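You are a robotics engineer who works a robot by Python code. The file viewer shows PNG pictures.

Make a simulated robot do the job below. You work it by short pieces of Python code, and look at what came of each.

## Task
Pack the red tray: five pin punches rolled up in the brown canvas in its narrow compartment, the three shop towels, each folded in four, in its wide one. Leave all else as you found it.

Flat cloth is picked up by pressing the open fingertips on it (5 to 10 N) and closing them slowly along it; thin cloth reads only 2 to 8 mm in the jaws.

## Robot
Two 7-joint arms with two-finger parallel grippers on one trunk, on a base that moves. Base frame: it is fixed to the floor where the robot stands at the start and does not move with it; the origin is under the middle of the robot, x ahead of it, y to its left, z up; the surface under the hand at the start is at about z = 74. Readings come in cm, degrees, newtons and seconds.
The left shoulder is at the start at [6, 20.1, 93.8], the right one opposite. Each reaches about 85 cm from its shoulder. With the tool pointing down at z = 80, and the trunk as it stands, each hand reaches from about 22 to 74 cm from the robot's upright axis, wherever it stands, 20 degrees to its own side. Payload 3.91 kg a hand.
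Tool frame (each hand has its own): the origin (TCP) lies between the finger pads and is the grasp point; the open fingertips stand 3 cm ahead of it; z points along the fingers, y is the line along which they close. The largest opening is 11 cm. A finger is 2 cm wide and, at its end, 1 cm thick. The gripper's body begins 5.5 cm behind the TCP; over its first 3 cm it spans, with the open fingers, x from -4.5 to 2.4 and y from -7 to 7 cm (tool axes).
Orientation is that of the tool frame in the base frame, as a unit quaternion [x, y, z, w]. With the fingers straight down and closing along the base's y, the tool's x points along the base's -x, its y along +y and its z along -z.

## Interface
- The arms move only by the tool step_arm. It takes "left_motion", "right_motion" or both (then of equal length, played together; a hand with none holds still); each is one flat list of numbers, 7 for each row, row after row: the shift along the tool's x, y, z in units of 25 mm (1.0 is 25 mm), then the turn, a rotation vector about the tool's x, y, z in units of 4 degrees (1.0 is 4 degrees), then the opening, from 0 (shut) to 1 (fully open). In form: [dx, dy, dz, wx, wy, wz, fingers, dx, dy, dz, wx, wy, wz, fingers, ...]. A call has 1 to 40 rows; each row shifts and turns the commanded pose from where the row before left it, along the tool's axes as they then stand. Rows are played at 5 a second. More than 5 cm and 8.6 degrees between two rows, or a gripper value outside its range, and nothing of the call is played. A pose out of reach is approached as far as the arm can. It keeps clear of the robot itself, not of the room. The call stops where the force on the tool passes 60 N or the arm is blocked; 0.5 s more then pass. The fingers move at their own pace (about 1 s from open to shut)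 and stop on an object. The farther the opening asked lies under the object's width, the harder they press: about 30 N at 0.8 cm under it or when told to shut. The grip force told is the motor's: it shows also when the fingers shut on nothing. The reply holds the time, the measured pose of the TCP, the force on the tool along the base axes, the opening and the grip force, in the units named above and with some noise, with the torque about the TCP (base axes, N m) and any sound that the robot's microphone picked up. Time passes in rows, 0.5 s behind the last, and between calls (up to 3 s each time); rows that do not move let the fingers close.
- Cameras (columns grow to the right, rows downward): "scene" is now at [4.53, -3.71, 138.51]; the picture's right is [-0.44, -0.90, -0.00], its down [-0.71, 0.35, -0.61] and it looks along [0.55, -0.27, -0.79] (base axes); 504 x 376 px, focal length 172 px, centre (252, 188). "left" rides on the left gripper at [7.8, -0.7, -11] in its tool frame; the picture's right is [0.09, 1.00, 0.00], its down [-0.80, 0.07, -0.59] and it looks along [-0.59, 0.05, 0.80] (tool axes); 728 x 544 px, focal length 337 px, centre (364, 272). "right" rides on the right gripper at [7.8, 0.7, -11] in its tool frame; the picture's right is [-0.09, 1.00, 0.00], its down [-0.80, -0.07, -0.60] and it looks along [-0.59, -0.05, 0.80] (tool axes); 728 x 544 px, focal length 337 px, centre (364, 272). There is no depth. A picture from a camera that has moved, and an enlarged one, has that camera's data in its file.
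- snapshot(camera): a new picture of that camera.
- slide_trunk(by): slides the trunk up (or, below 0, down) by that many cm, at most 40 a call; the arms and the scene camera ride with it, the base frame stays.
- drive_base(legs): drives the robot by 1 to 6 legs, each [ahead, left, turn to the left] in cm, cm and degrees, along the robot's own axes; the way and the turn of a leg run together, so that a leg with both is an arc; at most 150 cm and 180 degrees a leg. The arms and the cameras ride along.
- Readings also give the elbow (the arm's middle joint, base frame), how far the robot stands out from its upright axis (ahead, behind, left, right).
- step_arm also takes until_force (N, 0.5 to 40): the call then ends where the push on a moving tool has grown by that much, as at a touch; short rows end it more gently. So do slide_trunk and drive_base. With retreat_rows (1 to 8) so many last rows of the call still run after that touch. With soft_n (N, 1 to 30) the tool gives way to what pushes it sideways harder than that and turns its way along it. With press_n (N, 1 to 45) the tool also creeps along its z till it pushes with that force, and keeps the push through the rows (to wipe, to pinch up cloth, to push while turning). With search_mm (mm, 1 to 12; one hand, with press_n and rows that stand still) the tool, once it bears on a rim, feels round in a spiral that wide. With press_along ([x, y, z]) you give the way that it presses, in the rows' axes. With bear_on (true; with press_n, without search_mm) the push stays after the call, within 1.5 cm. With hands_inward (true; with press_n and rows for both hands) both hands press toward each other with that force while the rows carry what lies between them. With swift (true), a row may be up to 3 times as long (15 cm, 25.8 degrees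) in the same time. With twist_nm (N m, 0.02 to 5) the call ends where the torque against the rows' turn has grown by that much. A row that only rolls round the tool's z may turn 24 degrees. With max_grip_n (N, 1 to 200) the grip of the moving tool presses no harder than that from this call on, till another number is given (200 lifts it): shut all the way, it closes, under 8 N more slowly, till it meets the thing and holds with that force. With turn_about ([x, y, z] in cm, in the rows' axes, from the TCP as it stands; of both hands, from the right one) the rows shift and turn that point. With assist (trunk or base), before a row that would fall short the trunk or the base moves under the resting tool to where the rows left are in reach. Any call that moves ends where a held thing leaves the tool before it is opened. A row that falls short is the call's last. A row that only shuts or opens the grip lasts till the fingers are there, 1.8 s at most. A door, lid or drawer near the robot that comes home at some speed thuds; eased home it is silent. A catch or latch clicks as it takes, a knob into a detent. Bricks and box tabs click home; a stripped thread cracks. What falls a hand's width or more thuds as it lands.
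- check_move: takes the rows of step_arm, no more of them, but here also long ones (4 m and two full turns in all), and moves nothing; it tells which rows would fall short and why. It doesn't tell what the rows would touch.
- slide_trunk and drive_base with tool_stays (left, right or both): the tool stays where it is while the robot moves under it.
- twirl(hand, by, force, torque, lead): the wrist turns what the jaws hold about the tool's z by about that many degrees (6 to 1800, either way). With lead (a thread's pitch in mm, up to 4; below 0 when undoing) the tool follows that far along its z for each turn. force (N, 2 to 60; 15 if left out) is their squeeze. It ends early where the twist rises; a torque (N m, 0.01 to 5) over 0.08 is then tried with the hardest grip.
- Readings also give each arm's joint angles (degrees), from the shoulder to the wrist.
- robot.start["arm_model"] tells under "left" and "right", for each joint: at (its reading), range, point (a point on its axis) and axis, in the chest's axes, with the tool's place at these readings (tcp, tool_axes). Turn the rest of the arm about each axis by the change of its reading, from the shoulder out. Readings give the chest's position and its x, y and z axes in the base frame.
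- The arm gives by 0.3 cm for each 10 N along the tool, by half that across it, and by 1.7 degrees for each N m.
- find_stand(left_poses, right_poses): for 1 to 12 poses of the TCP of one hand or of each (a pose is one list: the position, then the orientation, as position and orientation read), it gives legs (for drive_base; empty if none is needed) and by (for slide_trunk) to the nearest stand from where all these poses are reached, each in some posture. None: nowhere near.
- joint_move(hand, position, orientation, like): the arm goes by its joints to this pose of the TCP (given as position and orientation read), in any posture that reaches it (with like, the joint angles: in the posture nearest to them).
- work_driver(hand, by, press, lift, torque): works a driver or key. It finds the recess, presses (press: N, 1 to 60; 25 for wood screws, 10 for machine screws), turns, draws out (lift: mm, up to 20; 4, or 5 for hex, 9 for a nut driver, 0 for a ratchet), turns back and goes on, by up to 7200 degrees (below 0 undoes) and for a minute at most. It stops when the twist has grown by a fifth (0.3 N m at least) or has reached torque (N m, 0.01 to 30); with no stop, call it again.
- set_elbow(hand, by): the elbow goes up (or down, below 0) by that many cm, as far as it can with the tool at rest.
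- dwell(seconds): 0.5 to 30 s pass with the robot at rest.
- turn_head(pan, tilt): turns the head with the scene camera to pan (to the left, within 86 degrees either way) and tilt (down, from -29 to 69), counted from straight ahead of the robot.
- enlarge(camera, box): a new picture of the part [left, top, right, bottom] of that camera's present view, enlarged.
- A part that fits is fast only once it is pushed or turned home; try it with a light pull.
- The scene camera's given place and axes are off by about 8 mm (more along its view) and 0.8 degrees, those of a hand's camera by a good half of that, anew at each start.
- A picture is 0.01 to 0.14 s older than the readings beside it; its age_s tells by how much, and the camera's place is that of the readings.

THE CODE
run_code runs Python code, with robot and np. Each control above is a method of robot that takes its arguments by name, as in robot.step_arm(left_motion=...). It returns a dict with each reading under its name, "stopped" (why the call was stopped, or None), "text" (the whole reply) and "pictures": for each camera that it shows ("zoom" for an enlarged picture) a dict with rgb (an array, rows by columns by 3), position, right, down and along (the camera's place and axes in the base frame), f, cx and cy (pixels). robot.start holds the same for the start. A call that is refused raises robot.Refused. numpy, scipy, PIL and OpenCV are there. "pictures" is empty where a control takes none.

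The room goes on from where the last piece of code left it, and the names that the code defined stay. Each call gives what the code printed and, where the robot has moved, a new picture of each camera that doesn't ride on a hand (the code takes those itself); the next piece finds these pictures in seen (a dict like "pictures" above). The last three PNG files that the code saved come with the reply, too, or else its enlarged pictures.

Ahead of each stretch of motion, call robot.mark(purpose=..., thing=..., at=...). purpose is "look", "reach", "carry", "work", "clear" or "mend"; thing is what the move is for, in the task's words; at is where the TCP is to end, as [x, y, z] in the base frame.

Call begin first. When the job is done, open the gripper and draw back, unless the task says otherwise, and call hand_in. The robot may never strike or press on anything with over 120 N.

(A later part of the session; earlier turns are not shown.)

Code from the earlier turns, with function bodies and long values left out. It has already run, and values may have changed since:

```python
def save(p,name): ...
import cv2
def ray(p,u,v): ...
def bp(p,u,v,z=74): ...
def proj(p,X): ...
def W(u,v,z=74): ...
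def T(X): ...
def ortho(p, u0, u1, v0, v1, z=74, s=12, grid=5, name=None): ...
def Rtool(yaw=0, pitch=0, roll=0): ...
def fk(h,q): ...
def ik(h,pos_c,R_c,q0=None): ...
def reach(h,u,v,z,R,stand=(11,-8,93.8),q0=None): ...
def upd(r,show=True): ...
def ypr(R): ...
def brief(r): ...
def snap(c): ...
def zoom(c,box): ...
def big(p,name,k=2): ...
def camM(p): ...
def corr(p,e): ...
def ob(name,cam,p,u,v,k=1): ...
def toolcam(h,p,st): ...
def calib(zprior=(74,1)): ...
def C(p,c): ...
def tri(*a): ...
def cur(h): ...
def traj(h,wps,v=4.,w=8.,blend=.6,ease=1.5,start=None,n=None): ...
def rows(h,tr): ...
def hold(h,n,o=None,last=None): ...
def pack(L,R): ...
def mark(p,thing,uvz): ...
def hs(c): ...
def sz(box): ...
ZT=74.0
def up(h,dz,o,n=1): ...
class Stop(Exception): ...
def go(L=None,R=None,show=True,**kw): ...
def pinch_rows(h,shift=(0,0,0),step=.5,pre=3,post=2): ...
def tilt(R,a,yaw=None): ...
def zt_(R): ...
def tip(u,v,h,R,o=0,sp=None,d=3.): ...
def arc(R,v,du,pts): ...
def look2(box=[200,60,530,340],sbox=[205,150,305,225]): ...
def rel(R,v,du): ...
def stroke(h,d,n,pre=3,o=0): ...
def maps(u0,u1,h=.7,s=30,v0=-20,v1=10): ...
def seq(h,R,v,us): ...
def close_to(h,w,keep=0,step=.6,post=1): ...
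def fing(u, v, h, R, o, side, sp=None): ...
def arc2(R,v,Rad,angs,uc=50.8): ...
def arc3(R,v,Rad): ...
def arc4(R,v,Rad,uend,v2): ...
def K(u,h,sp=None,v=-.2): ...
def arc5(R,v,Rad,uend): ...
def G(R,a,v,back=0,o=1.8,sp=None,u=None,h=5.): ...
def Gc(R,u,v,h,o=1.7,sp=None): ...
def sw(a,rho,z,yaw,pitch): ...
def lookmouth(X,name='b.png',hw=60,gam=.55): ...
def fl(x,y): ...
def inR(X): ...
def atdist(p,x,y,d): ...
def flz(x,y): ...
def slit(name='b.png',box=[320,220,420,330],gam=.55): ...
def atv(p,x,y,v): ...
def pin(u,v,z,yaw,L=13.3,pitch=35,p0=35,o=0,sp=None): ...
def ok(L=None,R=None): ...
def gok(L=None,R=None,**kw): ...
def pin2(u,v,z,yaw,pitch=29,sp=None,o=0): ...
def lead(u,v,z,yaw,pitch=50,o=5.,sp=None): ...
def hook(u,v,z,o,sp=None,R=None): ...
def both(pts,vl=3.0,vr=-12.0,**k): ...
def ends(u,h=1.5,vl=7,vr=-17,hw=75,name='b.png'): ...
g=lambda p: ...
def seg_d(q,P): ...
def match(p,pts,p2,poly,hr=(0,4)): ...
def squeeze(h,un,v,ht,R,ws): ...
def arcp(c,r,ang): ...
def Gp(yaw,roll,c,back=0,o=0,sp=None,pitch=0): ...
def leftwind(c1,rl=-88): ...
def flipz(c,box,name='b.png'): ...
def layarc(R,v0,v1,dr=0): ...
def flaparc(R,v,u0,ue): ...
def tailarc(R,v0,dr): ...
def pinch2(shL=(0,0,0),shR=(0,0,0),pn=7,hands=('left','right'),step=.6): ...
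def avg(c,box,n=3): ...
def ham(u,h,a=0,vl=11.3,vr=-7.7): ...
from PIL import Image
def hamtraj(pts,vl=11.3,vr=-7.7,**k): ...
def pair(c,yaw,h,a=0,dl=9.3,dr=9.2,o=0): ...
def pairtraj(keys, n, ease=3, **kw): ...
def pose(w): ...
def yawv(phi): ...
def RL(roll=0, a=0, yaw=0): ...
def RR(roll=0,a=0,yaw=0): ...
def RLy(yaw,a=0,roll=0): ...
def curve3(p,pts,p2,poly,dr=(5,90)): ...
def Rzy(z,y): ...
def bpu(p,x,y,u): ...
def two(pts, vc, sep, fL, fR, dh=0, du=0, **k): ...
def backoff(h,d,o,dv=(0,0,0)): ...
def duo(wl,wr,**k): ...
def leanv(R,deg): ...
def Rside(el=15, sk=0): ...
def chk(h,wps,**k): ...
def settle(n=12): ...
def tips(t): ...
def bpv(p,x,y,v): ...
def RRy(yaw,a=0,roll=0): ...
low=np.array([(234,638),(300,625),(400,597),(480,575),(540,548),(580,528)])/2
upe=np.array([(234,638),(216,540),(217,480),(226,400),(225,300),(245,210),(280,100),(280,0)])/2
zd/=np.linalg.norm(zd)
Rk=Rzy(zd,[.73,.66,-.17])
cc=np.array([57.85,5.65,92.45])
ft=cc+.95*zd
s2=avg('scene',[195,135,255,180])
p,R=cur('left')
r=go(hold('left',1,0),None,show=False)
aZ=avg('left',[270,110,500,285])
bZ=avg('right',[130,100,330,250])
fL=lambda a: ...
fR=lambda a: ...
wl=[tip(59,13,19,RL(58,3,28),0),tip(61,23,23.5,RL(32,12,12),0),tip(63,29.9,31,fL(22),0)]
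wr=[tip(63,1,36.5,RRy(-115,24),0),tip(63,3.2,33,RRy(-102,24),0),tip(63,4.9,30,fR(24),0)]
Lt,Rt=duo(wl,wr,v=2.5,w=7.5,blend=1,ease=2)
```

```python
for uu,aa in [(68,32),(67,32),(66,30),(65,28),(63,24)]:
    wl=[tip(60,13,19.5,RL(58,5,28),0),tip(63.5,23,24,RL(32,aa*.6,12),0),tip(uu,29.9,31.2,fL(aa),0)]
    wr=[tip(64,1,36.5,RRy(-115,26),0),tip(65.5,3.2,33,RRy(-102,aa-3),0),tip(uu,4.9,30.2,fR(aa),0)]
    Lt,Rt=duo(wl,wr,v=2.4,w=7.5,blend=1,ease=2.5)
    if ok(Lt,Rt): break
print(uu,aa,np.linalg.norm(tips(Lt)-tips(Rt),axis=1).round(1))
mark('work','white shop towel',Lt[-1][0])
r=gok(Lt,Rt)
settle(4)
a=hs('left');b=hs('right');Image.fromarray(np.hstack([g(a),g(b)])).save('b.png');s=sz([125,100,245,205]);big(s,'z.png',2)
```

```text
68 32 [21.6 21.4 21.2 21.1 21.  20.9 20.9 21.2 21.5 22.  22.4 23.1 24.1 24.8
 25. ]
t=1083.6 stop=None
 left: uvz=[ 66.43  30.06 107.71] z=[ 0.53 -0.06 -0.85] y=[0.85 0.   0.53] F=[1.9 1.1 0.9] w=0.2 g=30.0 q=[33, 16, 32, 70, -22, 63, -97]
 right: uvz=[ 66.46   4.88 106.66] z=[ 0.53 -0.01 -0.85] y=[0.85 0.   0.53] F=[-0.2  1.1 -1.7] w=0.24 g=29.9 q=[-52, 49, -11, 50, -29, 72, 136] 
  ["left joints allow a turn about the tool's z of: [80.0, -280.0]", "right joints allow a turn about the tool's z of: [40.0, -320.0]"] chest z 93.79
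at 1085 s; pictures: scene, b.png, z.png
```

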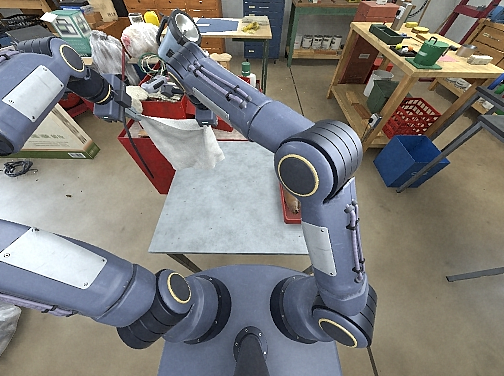

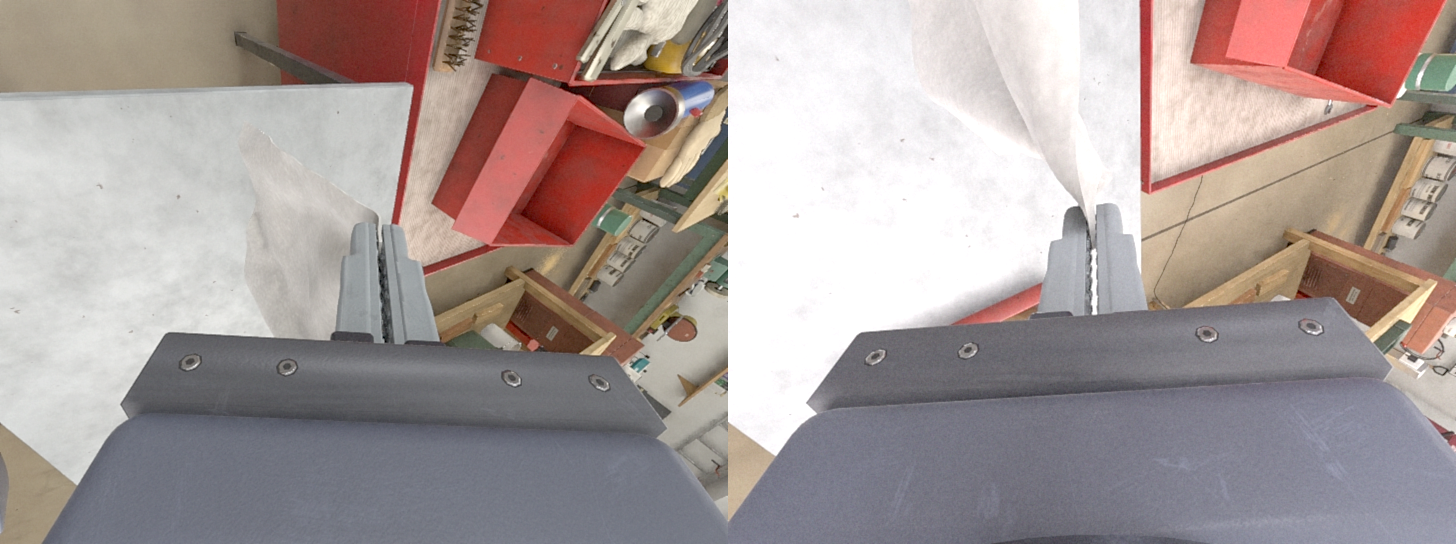

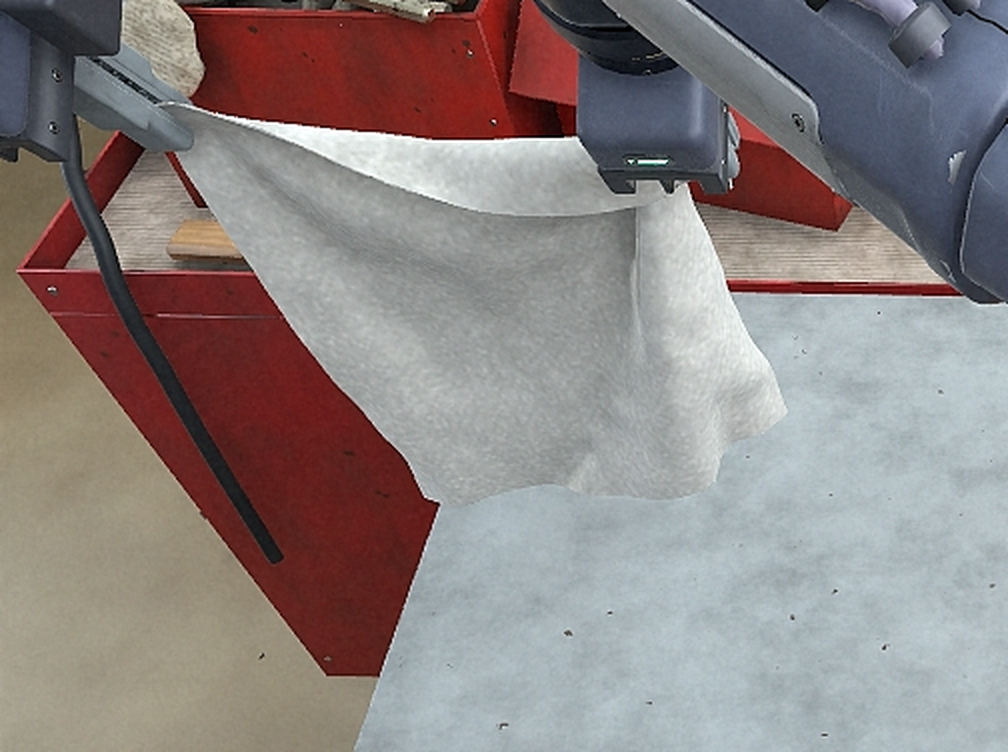

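```python
settle(4)
aZ=avg('left',[200,100,460,345]);bZ=avg('right',[150,0,450,240]);s2=avg('scene',[160,135,230,180])
Image.fromarray(np.hstack([aZ['rgb'],bZ['rgb']])).save('b.png');big(s2,'z.png',2)
for v in (4,2,0,-2): print(bpv(s,787/2,412/2,v).round(1))
for u in (66,68,70,72): print(bpu(s,787/2,412/2,u).round(1),bpu(s,425/2,497/2,u).round(1),bpu(s,714/2,485/2,u).round(1))
```

```text
[69.7  4.  85.6]
[60.3  2.  95. ]
[ 50.8   0.  104.4]
[ 41.4  -2.  113.8]
[66.   3.2 89.3] [66.  26.1 81.9] [66.   8.3 83.2]
[68.   3.6 87.4] [68.  27.4 79.6] [68.   8.9 81. ]
[70.   4.1 85.4] [70.  28.7 77.3] [70.   9.6 78.7]
[72.   4.5 83.4] [72.  30.1 75. ] [72.  10.2 76.5]
at 1085 s; pictures: b.png, z.png
```

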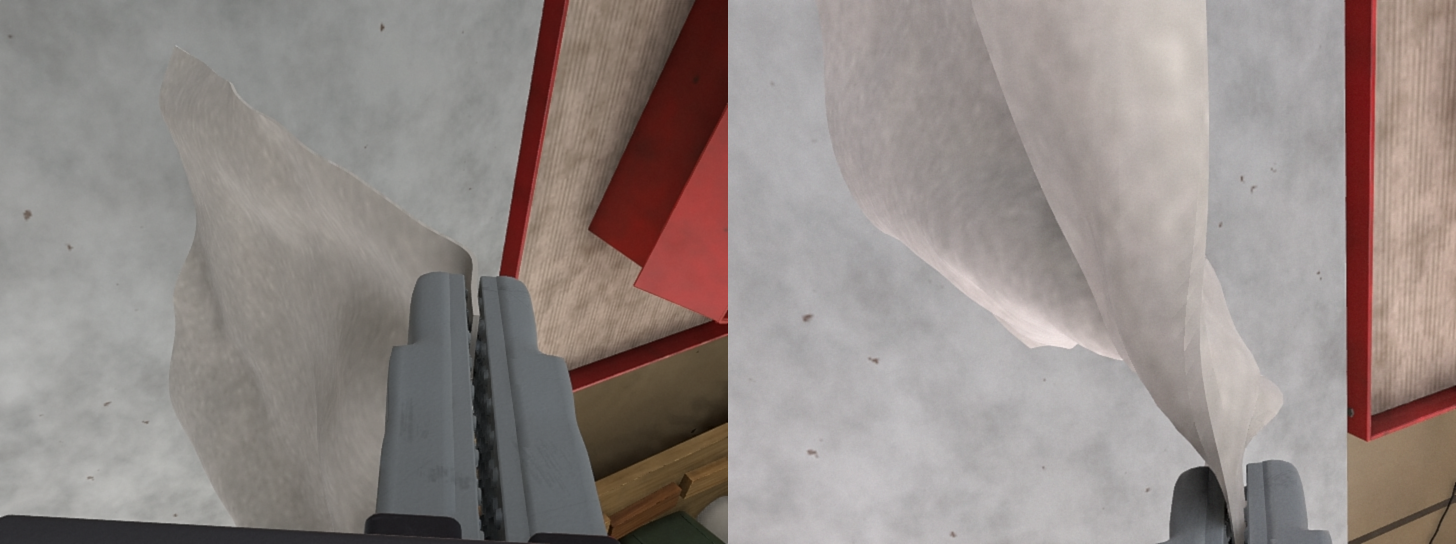

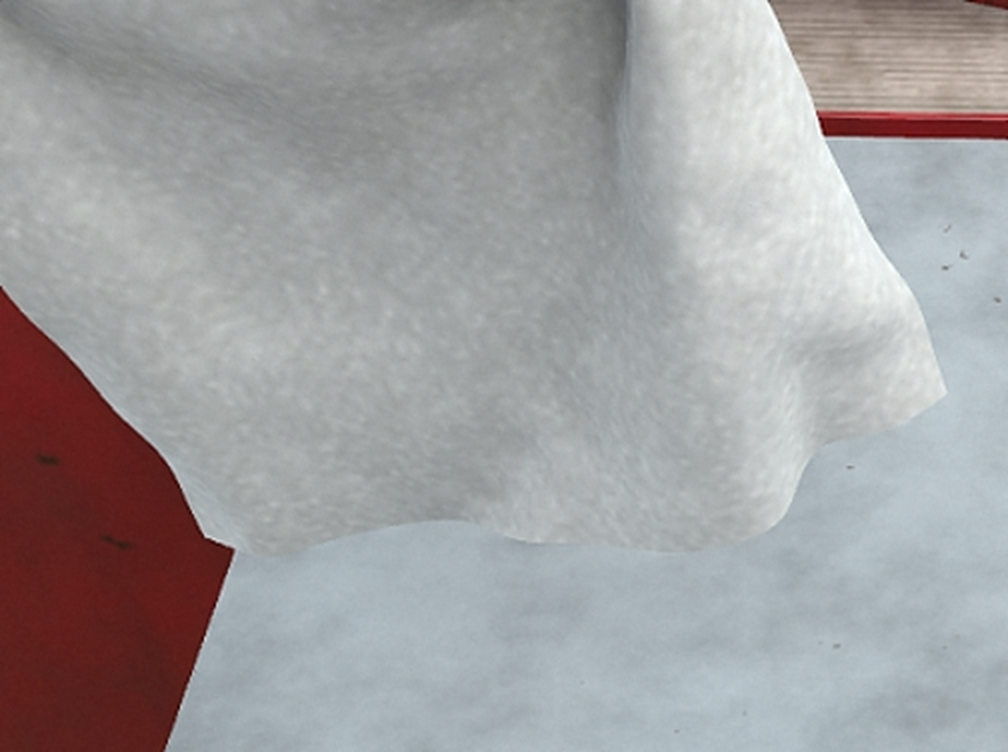

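```python
print('BL',tri((aZ,177,46),(s2,205/2,536/2)))
print('BR',tri((bZ,1283-728,398),(s2,946/2,392/2)))
bot=np.array([(205,536),(270,555),(350,535),(440,520),(540,541),(640,548),(720,550),(775,525),(812,450),(900,425),(946,392)])/2
curve3(aZ,[(162,95),(180,165),(196,225),(175,300),(170,395)],s2,bot)
curve3(bZ,[(860-728,205),(930-728,265),(1030-728,345)],s2,bot)
hem=np.array([(170,105),(240,128),(330,165),(420,200),(500,215),(580,215),(640,205)])/2
curve3(bZ,[(975-728,5),(1020-728,135),(1075-728,260),(1125-728,360)],s,hem)
top=np.array([(170,103),(260,121),(350,132),(440,138),(575,138),(640,150)])/2
curve3(bZ,[(1205-728,5),(1208-728,135),(1205-728,250)],s,top);
```

```text
BL (array([69.43, 27.85, 78.71]), np.float64(0.19))
BR (array([74.77,  2.03, 87.01]), np.float64(5.31))
(162, 95) [68.62 25.53 78.6 ] 0.0
(180, 165) [68.78 22.34 79.49] 0.1
(196, 225) [69.31 18.65 78.99] 0.0
(175, 300) [67.18 15.55 80.89] 0.0
(170, 395) [65.79 10.34 82.2 ] 0.1
(132, 205) [65.72  9.05 83.07] 0.1
(202, 265) [67.01  7.09 85.35] 0.1
(302, 345) [69.96  3.42 84.96] 3.6
(247, 5) [ 65.4   13.22 102.58] 0.1
(292, 135) [ 65.69  11.59 102.39] 0.0
(347, 260) [ 66.16   9.64 102.43] 0.0
(397, 360) [ 66.48   7.94 103.1 ] 8.9
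(477, 5) [ 67.77  12.89 105.03] 0.0
(480, 135) [ 67.5   11.42 105.23] 0.0
(477, 250) [ 67.32   9.91 105.09] 0.0
at 1085 s; pictures: none, as the robot has not moved
```

```python
b=hs('right');bZ=avg('right',[200,60,440,300]);a=hs('left')
im=np.ascontiguousarray(bZ['rgb'].copy());im2=np.ascontiguousarray(a['rgb'].copy())
for px,col in [((946,392),(255,0,0)),((775,525),(0,160,0)),((640,548),(0,0,255))]:
  for u in range(62,80,2):
    X=bpu(s2,px[0]/2,px[1]/2,u);q=proj(bZ,W(*X));cv2.circle(im,(int(q[0]),int(q[1])),2,col,-1);cv2.putText(im,str(u),(int(q[0])+3,int(q[1])),0,.35,col,1)
    q=proj(a,W(*X));cv2.circle(im2,(int(q[0]),int(q[1])),2,col,-1)
Image.fromarray(np.hstack([im,im2])).save('b.png')
```

```text
at 1085 s; pictures: b.png
```

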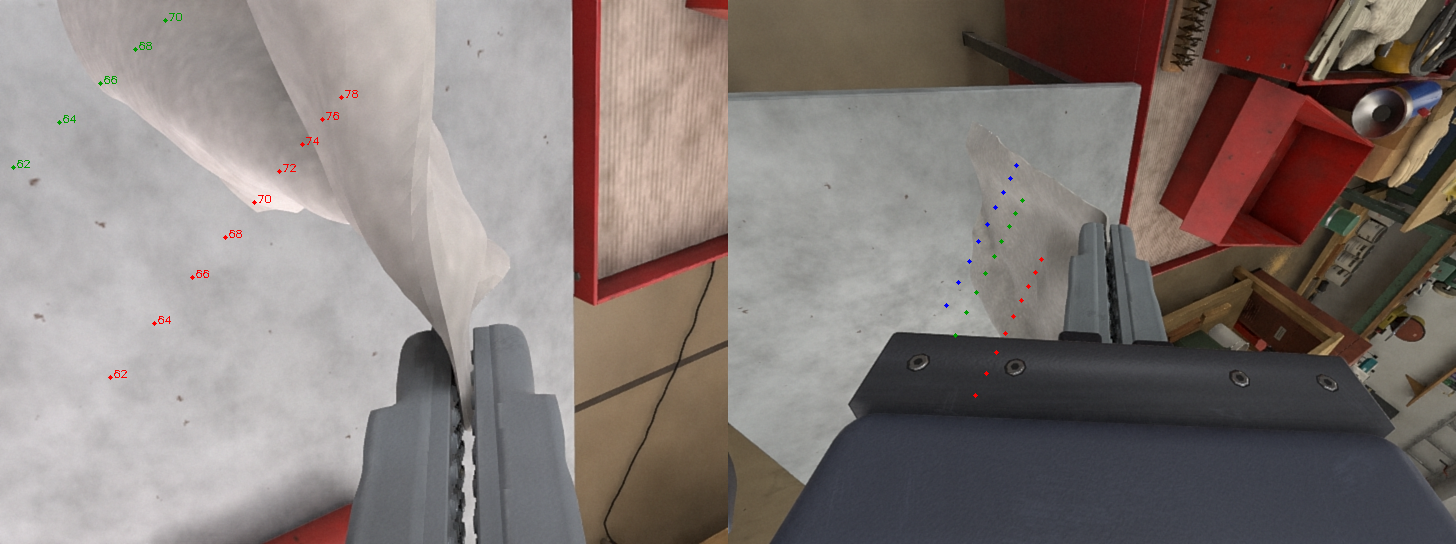

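```python
bZ=avg('right',[310,110,430,270],n=4);im=bZ['rgb'].astype(float);Image.fromarray(np.clip((im-70)*1.8,0,255).astype(np.uint8)).save('b.png')
s3=avg('scene',[185,110,235,170],n=4);big(s3,'z.png',2)
for d in (16,18,20,22,25): 
    o=np.array(b['position']);rr=ray(b,393,177);rr/=np.linalg.norm(rr);print(d,T(o+d*rr).round(1))
```

```text
16 [ 69.6   6.6 104.3]
18 [ 70.7   5.8 102.8]
20 [ 71.8   5.1 101.3]
22 [72.8  4.4 99.8]
25 [74.4  3.3 97.5]
at 1085 s; pictures: b.png, z.png
```

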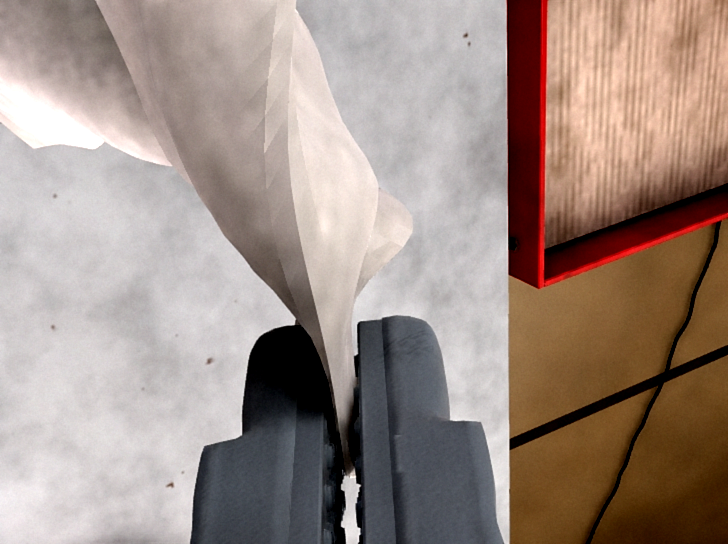

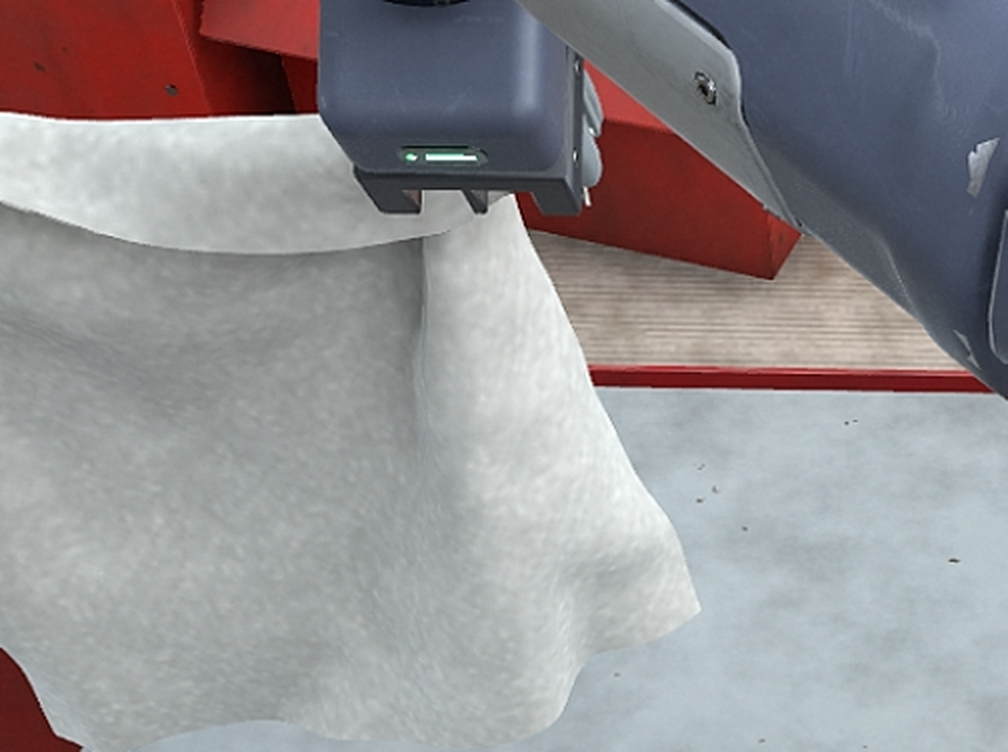

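```python
for uu,aa,ro in [(66,32,-15),(65,32,-15),(64,30,-10),(62,28,-10),(60,24,0)]:
    wl=[tip(uu,27,38,RL(ro,aa),0)]
    wr=[tip(uu+1,8,24,RRy(-90,18,35),0),tip(uu,16.5,17,RRy(-90,0,70),0)]
    Lt,Rt=duo(wl,wr,v=2.4,w=7.5,blend=1,ease=2)
    if ok(Lt,Rt): break
print(uu,aa,ro,np.linalg.norm(tips(Lt)-tips(Rt),axis=1).round(1))
```

```text
66 32 -15 [24.9 24.3 23.8 23.4 23.1 22.8 22.5 22.2 22.1 22.3 22.7 23.3 23.5]
at 1085 s; pictures: scene
```

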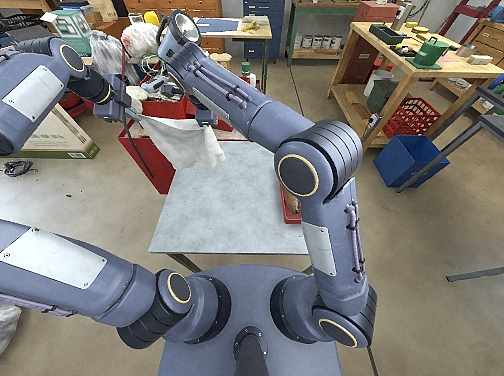

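```python
mark('mend','white shop towel',Rt[-1][0])
r=gok(Lt,Rt,show=False)
p,R=cur('right')
r=gok(None,[(p,R,2.0),(p-.3*zt_(R),R,4.0)]+traj('right',[(p-7*zt_(R),R,4.2)],v=2.5,start=(p-.3*zt_(R),R,4.0)))
settle(10)
a=hs('left');b=hs('right');Image.fromarray(np.hstack([g(a),b['rgb']])).save('b.png');s=sz([120,85,250,205]);big(s,'z.png',2)
```

```text
t=1090.9 stop=None
 left: uvz=[ 64.49  26.16 114.49] z=[ 0.51  0.26 -0.82] y=[ 0.85 -0.    0.53] F=[1.5 1.  0.2] w=0.2 g=29.7 q=[15, 12, 30, 69, -46, 75, -77]
 right: uvz=[65.97  7.11 94.48] z=[ 0.01  0.94 -0.34] y=[ 1.   -0.01  0.  ] F=[-0.4  1.2 -1.7] w=4.24 g=0.0 q=[4, 60, 43, 74, 18, 38, 93] 
  ["right joints allow a turn about the tool's z of: [100.0, -310.0]"] chest z 93.71
at 1093 s; pictures: scene, b.png, z.png
```

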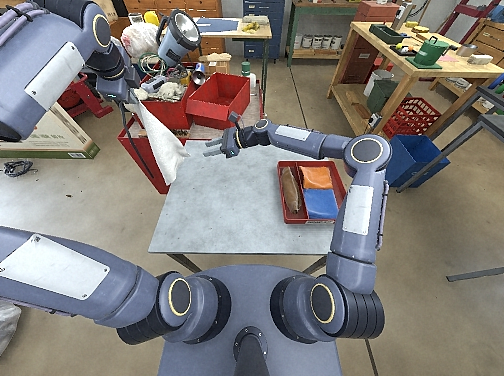

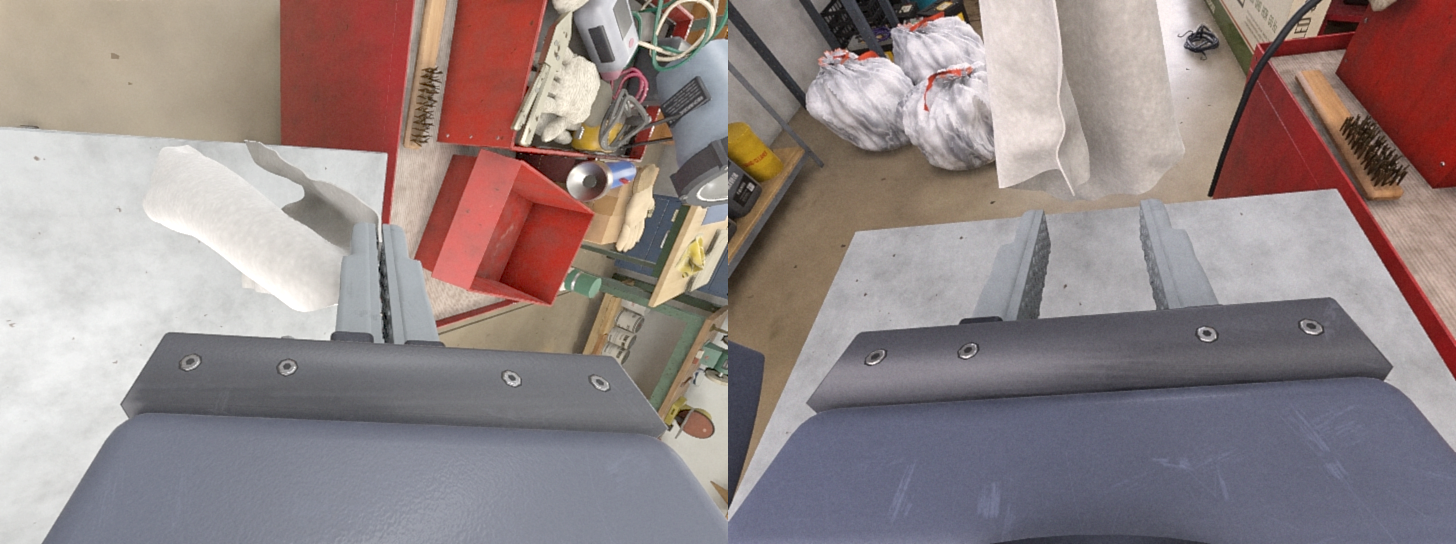

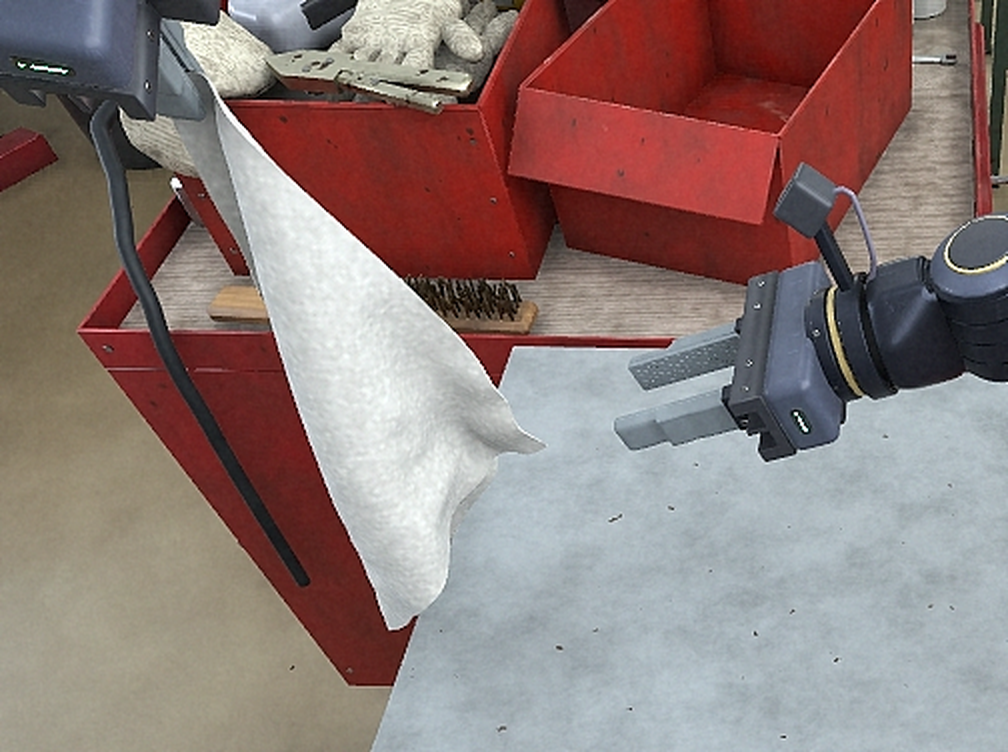

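```python
settle(6)
bZ=avg('right',[255,80,435,215]);s2=avg('scene',[168,135,204,172]);bZ2=avg('right',[255,80,435,215])
Image.fromarray(np.hstack([bZ['rgb'],bZ2['rgb']])).save('b.png');big(s2,'z.png',2)
aZ=avg('left',[130,130,400,330]);Image.fromarray(aZ['rgb']).save('a.png')
```

```text
at 1094 s; pictures: b.png, z.png, a.png
```

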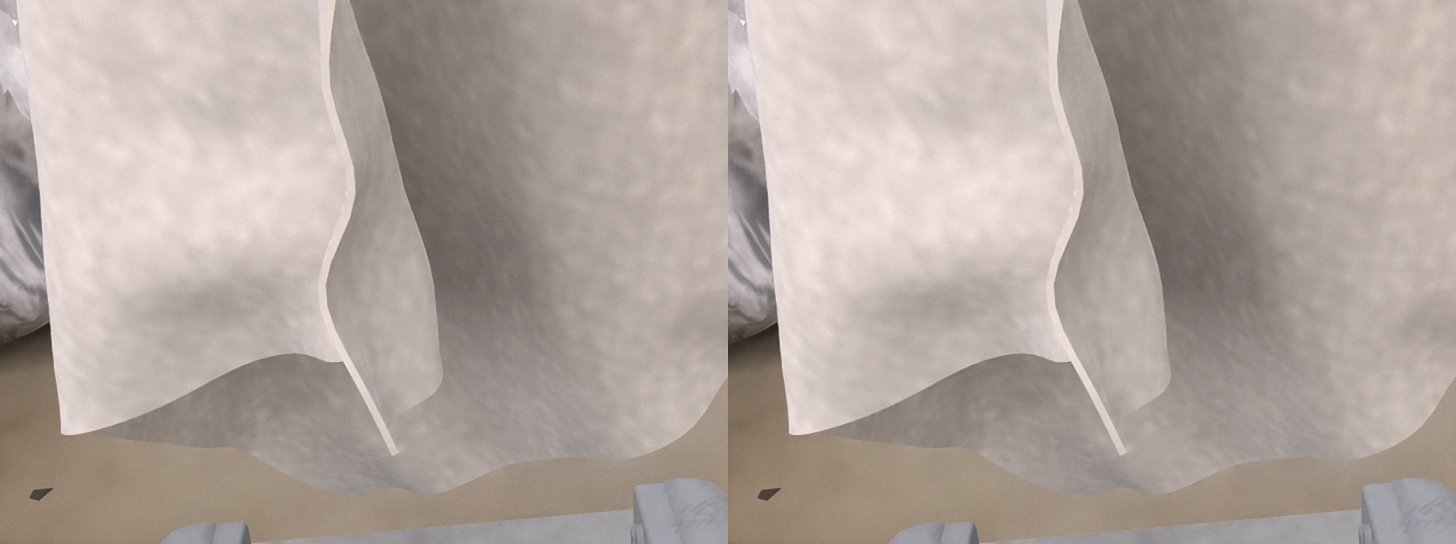

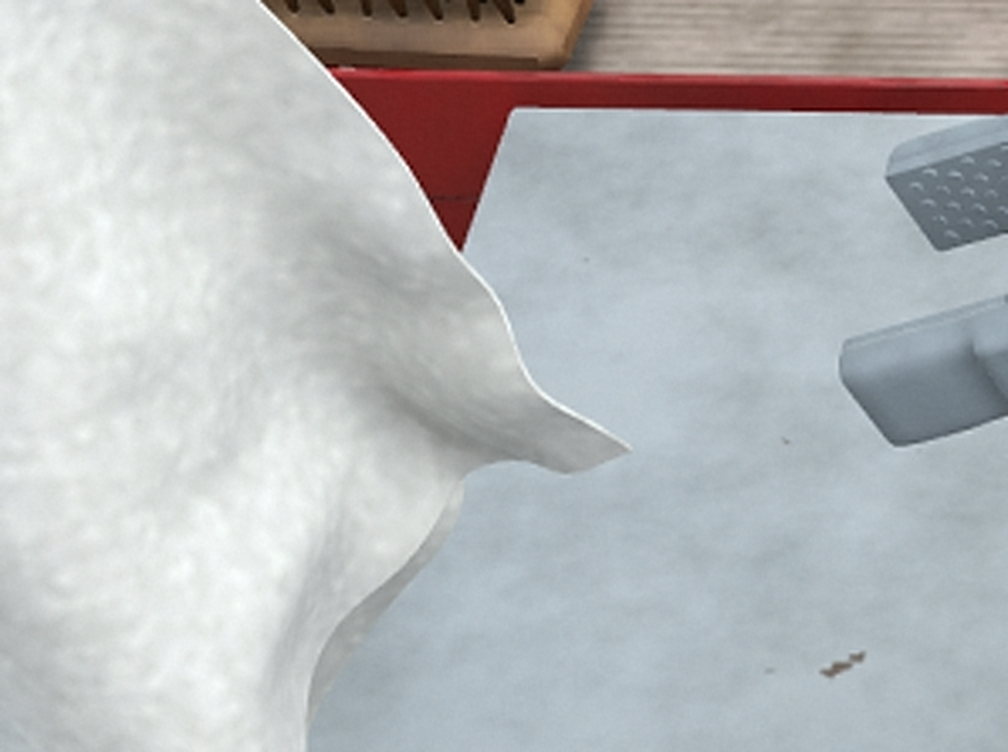

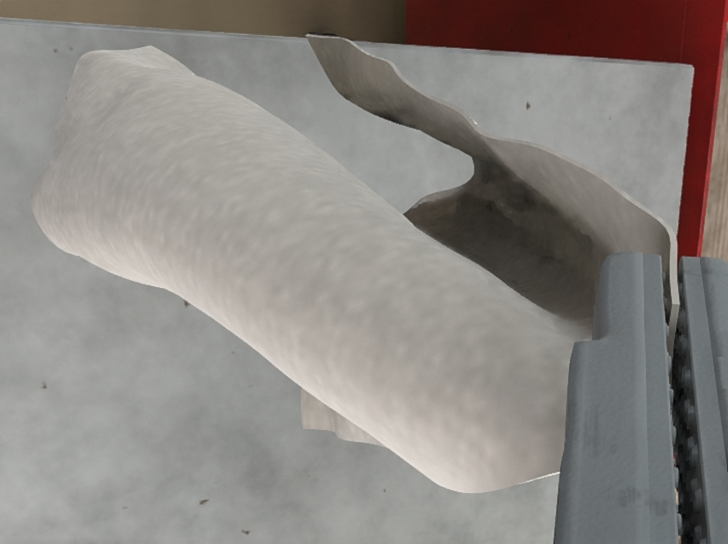

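```python
print('A',tri((bZ,394,453),(s2,632/2,449/2)),tri((bZ,394,453),(aZ,303,428)))
upe=np.array([(632,449),(590,422),(545,398),(522,365),(500,305),(460,252),(400,155),(335,75),(262,0)])/2
e2=curve3(bZ,[(370,408),(345,360),(325,310),(325,265),(350,190),(335,125),(326,60)],s2,upe)
low=np.array([(632,449),(600,462),(567,473),(540,467),(510,461),(480,468),(465,478)])/2
e3=curve3(bZ,[(400,412),(420,400),(440,385)],s2,low)
low2=np.array([(465,478),(440,515),(400,570),(350,620),(315,670),(308,720)])/2
e4=curve3(bZ,[(340,361),(290,353),(200,385),(65,433)],s2,low2)
for xy in [(600,462),(567,473),(510,461),(465,478)]:
    print(xy,[ (u,bpu(s2,xy[0]/2,xy[1]/2,u).round(1)[1:].tolist(),proj(bZ,W(*bpu(s2,xy[0]/2,xy[1]/2,u))).round().tolist()) for u in (65,65.5,66,66.5,67)])
```

```text
A (array([65.14, 15.53, 90.08]), np.float64(0.11)) (array([65.07, 15.3 , 90.14]), np.float64(0.05))
(370, 408) [64.82 15.67 90.79] 0.0
(345, 360) [64.54 15.96 91.54] 0.1
(325, 310) [64.33 16.34 92.19] 0.0
(325, 265) [64.42 16.63 92.76] 0.2
(350, 190) [64.94 16.92 93.75] 0.3
(335, 125) [64.87 17.02 94.68] 0.4
(326, 60) [64.87 17.24 95.48] 0.0
(400, 412) [65.19 16.94 89.53] 0.1
(420, 400) [65.52 17.51 89.25] 0.0
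(440, 385) [65.87 18.12 89.01] 0.2
(340, 361) [63.73 21.98 86.59] 0.1
(290, 353) [62.74 21.97 86.93] 0.0
(200, 385) [60.79 21.63 86.63] 12.4
(65, 433) [58.49 19.45 87.61] 57.4
(600, 462) [(65, [16.2, 90.0], [387.0, 422.0]), (65.5, [16.5, 89.5], [420.0, 431.0]), (66, [16.7, 89.0], [451.0, 441.0]), (66.5, [17.0, 88.5], [481.0, 450.0]), (67, [17.2, 88.0], [510.0, 458.0])]
(567, 473) [(65, [17.0, 89.7], [388.0, 406.0]), (65.5, [17.2, 89.2], [420.0, 416.0]), (66, [17.5, 88.7], [450.0, 425.0]), (66.5, [17.7, 88.2], [480.0, 434.0]), (67, [18.0, 87.7], [507.0, 442.0])]
(510, 461) [(65, [18.0, 90.0], [385.0, 352.0]), (65.5, [18.2, 89.5], [416.0, 362.0]), (66, [18.5, 89.0], [446.0, 372.0]), (66.5, [18.7, 88.5], [475.0, 381.0]), (67, [19.0, 88.0], [503.0, 390.0])]
(465, 478) [(65, [19.0, 89.5], [387.0, 335.0]), (65.5, [19.3, 89.0], [417.0, 345.0]), (66, [19.5, 88.5], [446.0, 355.0]), (66.5, [19.8, 88.0], [474.0, 364.0]), (67, [20.1, 87.5], [500.0, 373.0])]
at 1094 s; pictures: none, as the robot has not moved
```

```python
zd=np.array([.1,.925,-.36]);zd/=np.linalg.norm(zd);Rk=Rzy(zd,[.96,0,.25])
cc=np.array([64.95,16.7,90.6]);ft=cc+.95*zd
Rt=traj('right',[(ft-7*zd,Rk,4.0),(ft-3*zd,Rk,3.8,1.4)],v=2.2,w=7)
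mark('reach','white shop towel',ft-3*zd)
r=gok(None,Rt)
bZ=avg('right',[270,110,500,285]);s2=avg('scene',[168,130,218,172])
Image.fromarray(bZ['rgb']).save('b.png');big(s2,'z.png',1.6)
```

```text
t=1096.3 stop=None
 left: uvz=[ 64.48  26.18 114.48] z=[ 0.51  0.26 -0.82] y=[ 0.85 -0.    0.53] F=[1.5 1.1 0.4] w=0.2 g=30.3 q=[15, 12, 30, 69, -46, 75, -77]
 right: uvz=[64.66 14.79 91.34] z=[ 0.1   0.93 -0.36] y=[ 0.97 -0.01  0.25] F=[-0.   1.3 -1.4] w=3.96 g=0.1 q=[-4, 66, 43, 75, 14, 22, 83] 
  ["right joints allow a turn about the tool's z of: [120.0, -310.0]"] chest z 93.71
at 1096 s; pictures: scene, b.png, z.png
```

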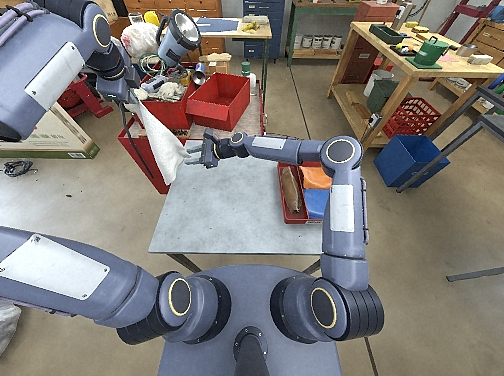

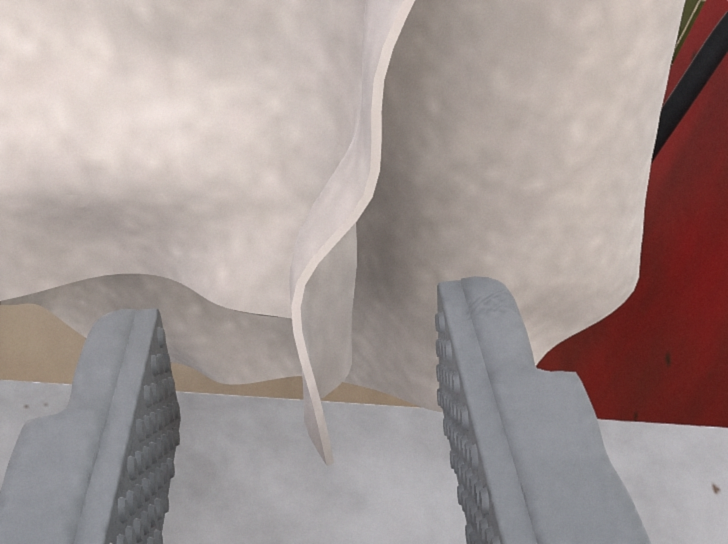

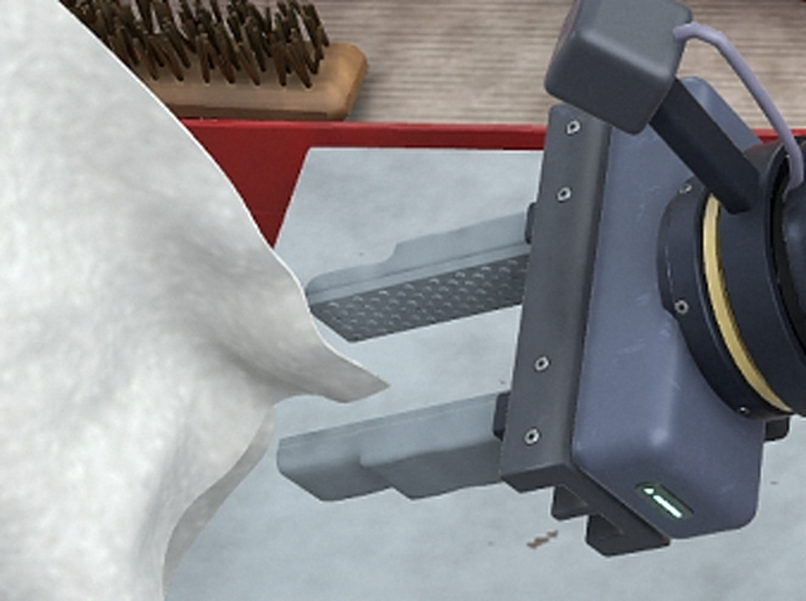

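```python
p,R=cur('right');r=go(None,[(p,R,0)],show=False);r=go(None,hold('right',1,0),show=False);print(r['right_gripper_width'],r['right_grip_force'])
assert r['right_gripper_width']>.1
fR=lambda a:RRy(-90,a,3)
wl=[tip(67,28.5,35,RL(-6,32),0),tip(68,30.1,31,fL(32),0)]
wr=[tip(66.5,10,22,RRy(-90,16,35),0),tip(68,4.7,31,fR(32),0)]
Lt,Rt=duo(wl,wr,v=2.3,w=7.5,blend=1,ease=2.5)
print(np.linalg.norm(tips(Lt)-tips(Rt),axis=1).round(1))
mark('work','white shop towel',Rt[-1][0])
r=gok(Lt,Rt)
settle(6)
a=hs('left');b=hs('right');Image.fromarray(np.hstack([g(a),b['rgb']])).save('b.png');s=sz([125,100,245,205]);big(s,'z.png',2)
```

```text
0.2 30.3
[23.5 23.  22.4 22.1 22.  22.2 22.4 22.7 23.4 24.4 25.1 25.4]
t=1100.5 stop=None
 left: uvz=[ 66.43  30.23 107.56] z=[ 0.53 -0.04 -0.85] y=[ 0.85 -0.    0.53] F=[1.2 0.7 0.2] w=0.2 g=29.4 q=[32, 15, 30, 71, -22, 63, -98]
 right: uvz=[ 66.47   4.55 107.61] z=[ 0.53  0.05 -0.85] y=[0.85 0.01 0.53] F=[-0.4  1.5 -1.6] w=0.2 g=30.2 q=[-52, 48, -15, 51, -24, 70, 133] 
  ["left joints allow a turn about the tool's z of: [80.0, -280.0]", "right joints allow a turn about the tool's z of: [60.0, -320.0]"] chest z 93.72
at 1101 s; pictures: scene, b.png, z.png
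```

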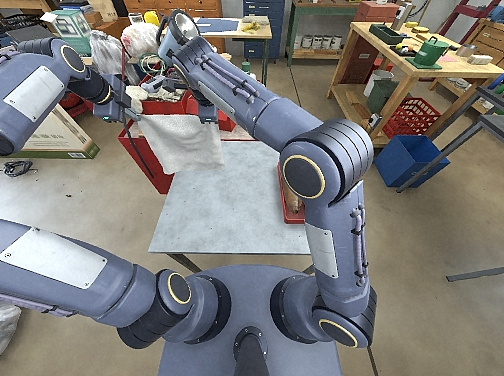

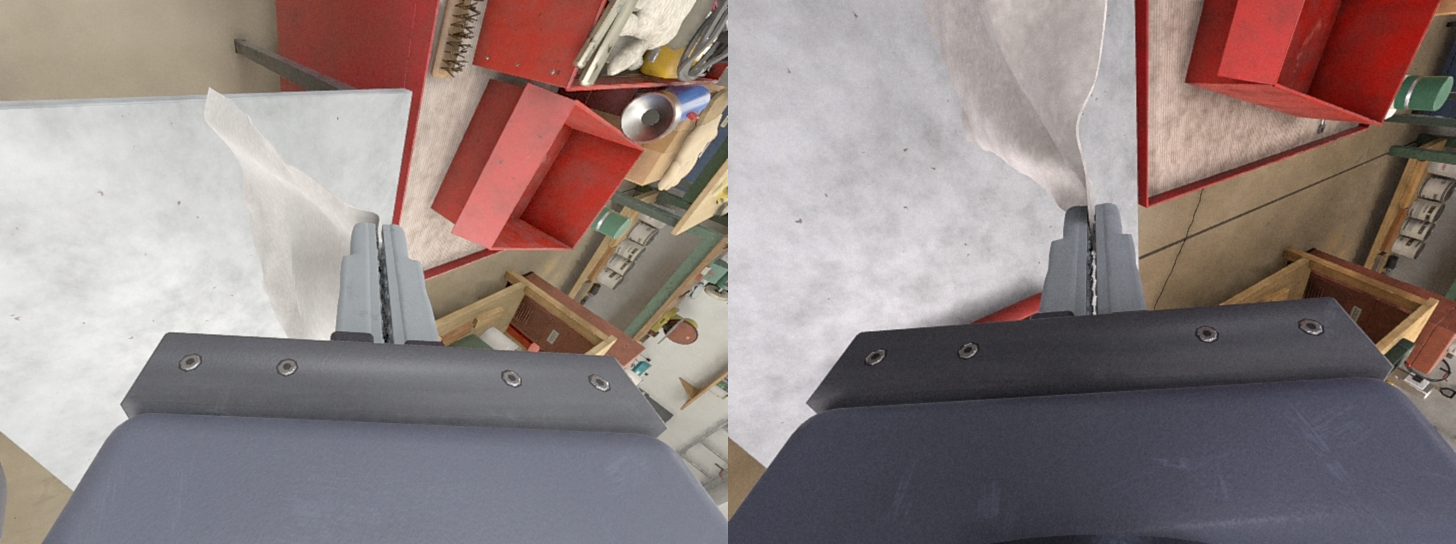

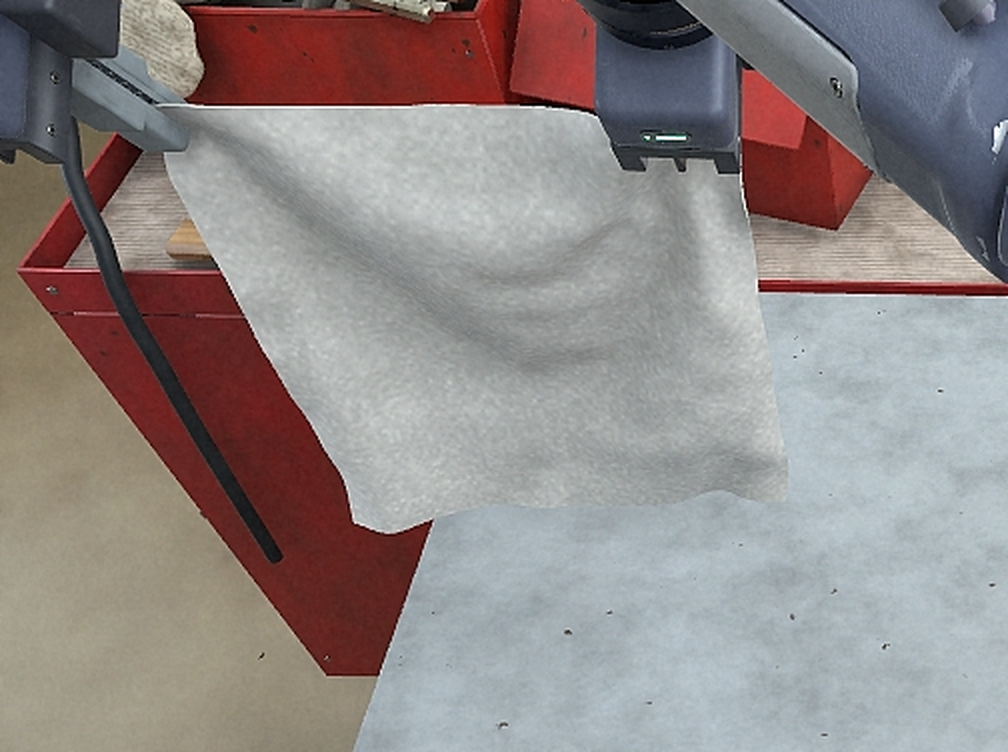

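```python
aZ=avg('left',[180,70,420,345]);bZ=avg('right',[190,0,400,220]);s2=avg('scene',[160,140,230,182])
print('BL',tri((a,209,87),(s,353/2,521/2)))
print('BR',tri((b,980-728,147),(s,787/2,501/2)))
bot=np.array([(353,521),(390,535),(440,518),(490,505),(600,507),(680,500),(720,489),(760,499),(787,501)])/2
curve3(a,[(206,120),(235,158),(246,185),(252,230),(262,270),(280,320)],s,bot);
Image.fromarray(np.hstack([aZ['rgb'],bZ['rgb']])).save('b.png');big(s2,'z.png',2)
```

```text
BL (array([66.53, 31.65, 78.93]), np.float64(0.1))
BR (array([69.63,  4.22, 78.24]), np.float64(0.76))
(206, 120) [65.83 28.68 78.66] 0.0
(235, 158) [68.06 24.54 78.36] 0.1
(246, 185) [69.01 20.9  77.56] 0.1
(252, 230) [68.83 14.97 78.02] 0.1
(262, 270) [69.1   9.15 79.21] 0.0
(280, 320) [69.62  2.77 83.26] 32.6
at 1101 s; pictures: b.png, z.png
```

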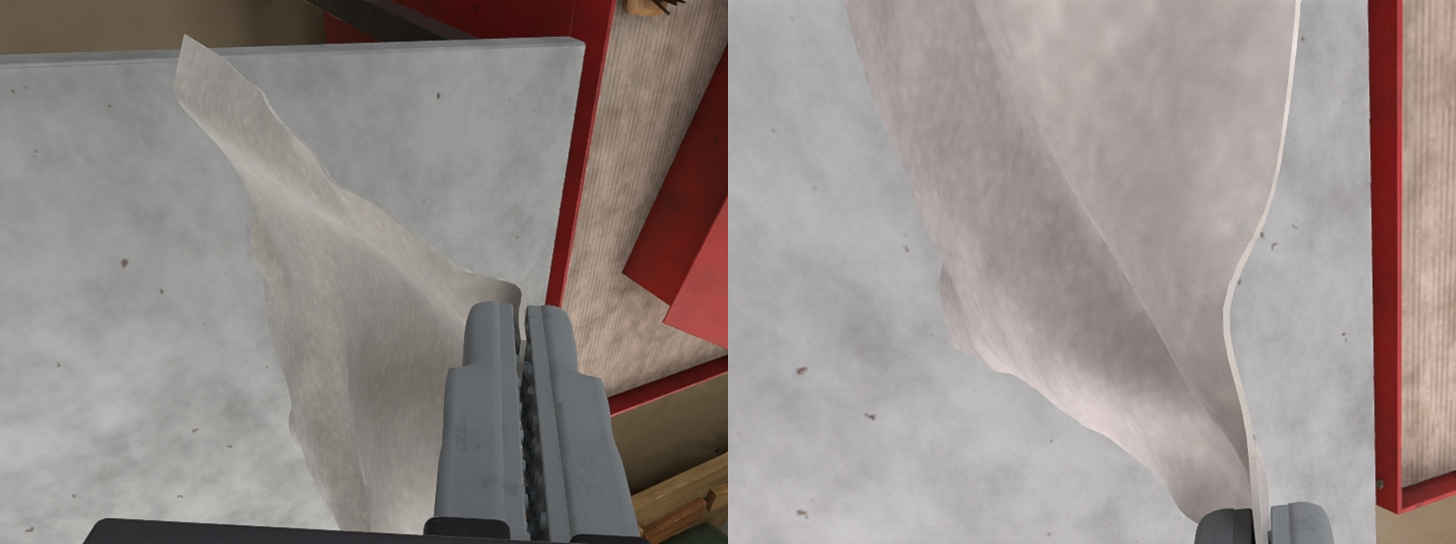

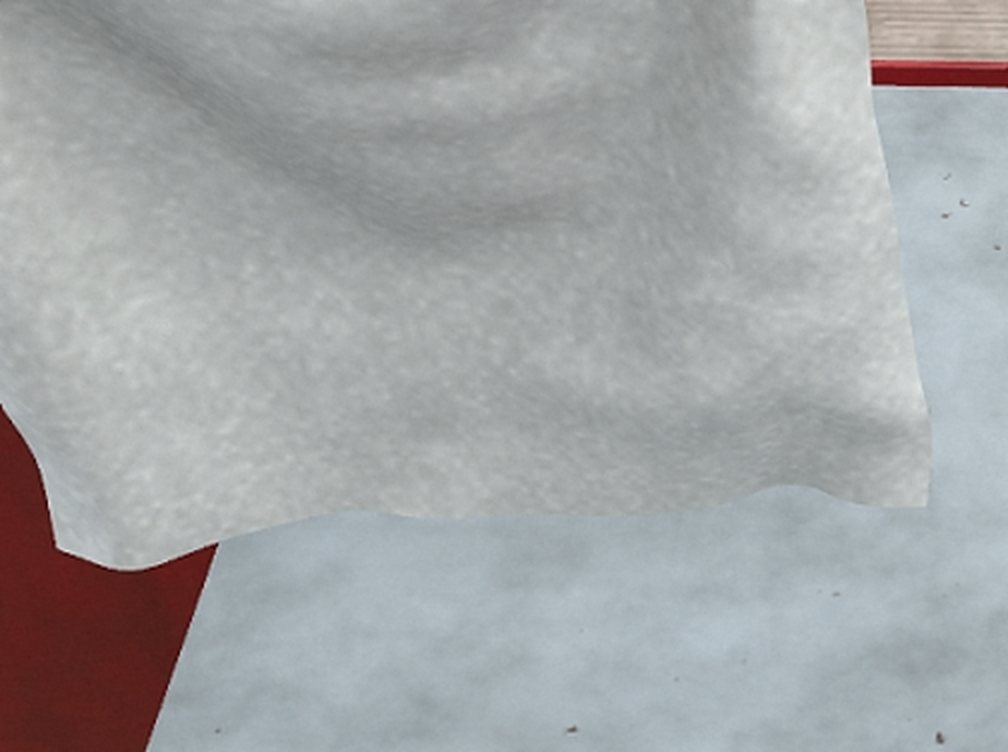

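```python
Lt,Rt=two([(65.6,28.7,30,17.8),(60.5,25.4,26,18),(52.5,18.8,20,18),(41,10.6,15,18)],18,25.5,fL,fR,v=2.4,blend=.8,ease=1.5)
o1=ok(Lt,Rt);print(o1)
mark('work','white shop towel',Rt[-1][0])
r=gok(Lt,Rt)
a=hs('left');b=hs('right');Image.fromarray(np.hstack([a['rgb'],b['rgb']])).save('b.png');s=sz([130,160,240,242]);big(s,'z.png',2)
A_=ortho(a,42,68,0,36,z=ZT+.15,s=24,grid=2);B_=ortho(b,42,68,0,26,z=ZT+.15,s=24,grid=2);Image.fromarray(np.hstack([A_,B_])).save('a.png')
```

```text
True
t=1105.0 stop=None
 left: uvz=[40.18 30.78 87.46] z=[ 0.26 -0.06 -0.96] y=[0.97 0.   0.26] F=[1.5 0.9 0.1] w=0.2 g=29.7 q=[55, -9, 16, 126, -1, 41, -131]
 right: uvz=[40.17  5.17 87.44] z=[ 0.26  0.06 -0.96] y=[ 0.97 -0.    0.26] F=[ 0.1  1.1 -1.7] w=0.2 g=30.1 q=[-74, 38, -15, 106, -17, 45, 162] 
  ["left joints allow a turn about the tool's z of: [40.0, -350.0]", "right joints allow a turn about the tool's z of: [30.0, -360.0]"] chest z 93.79
at 1105 s; pictures: scene, b.png, z.png, a.png
```

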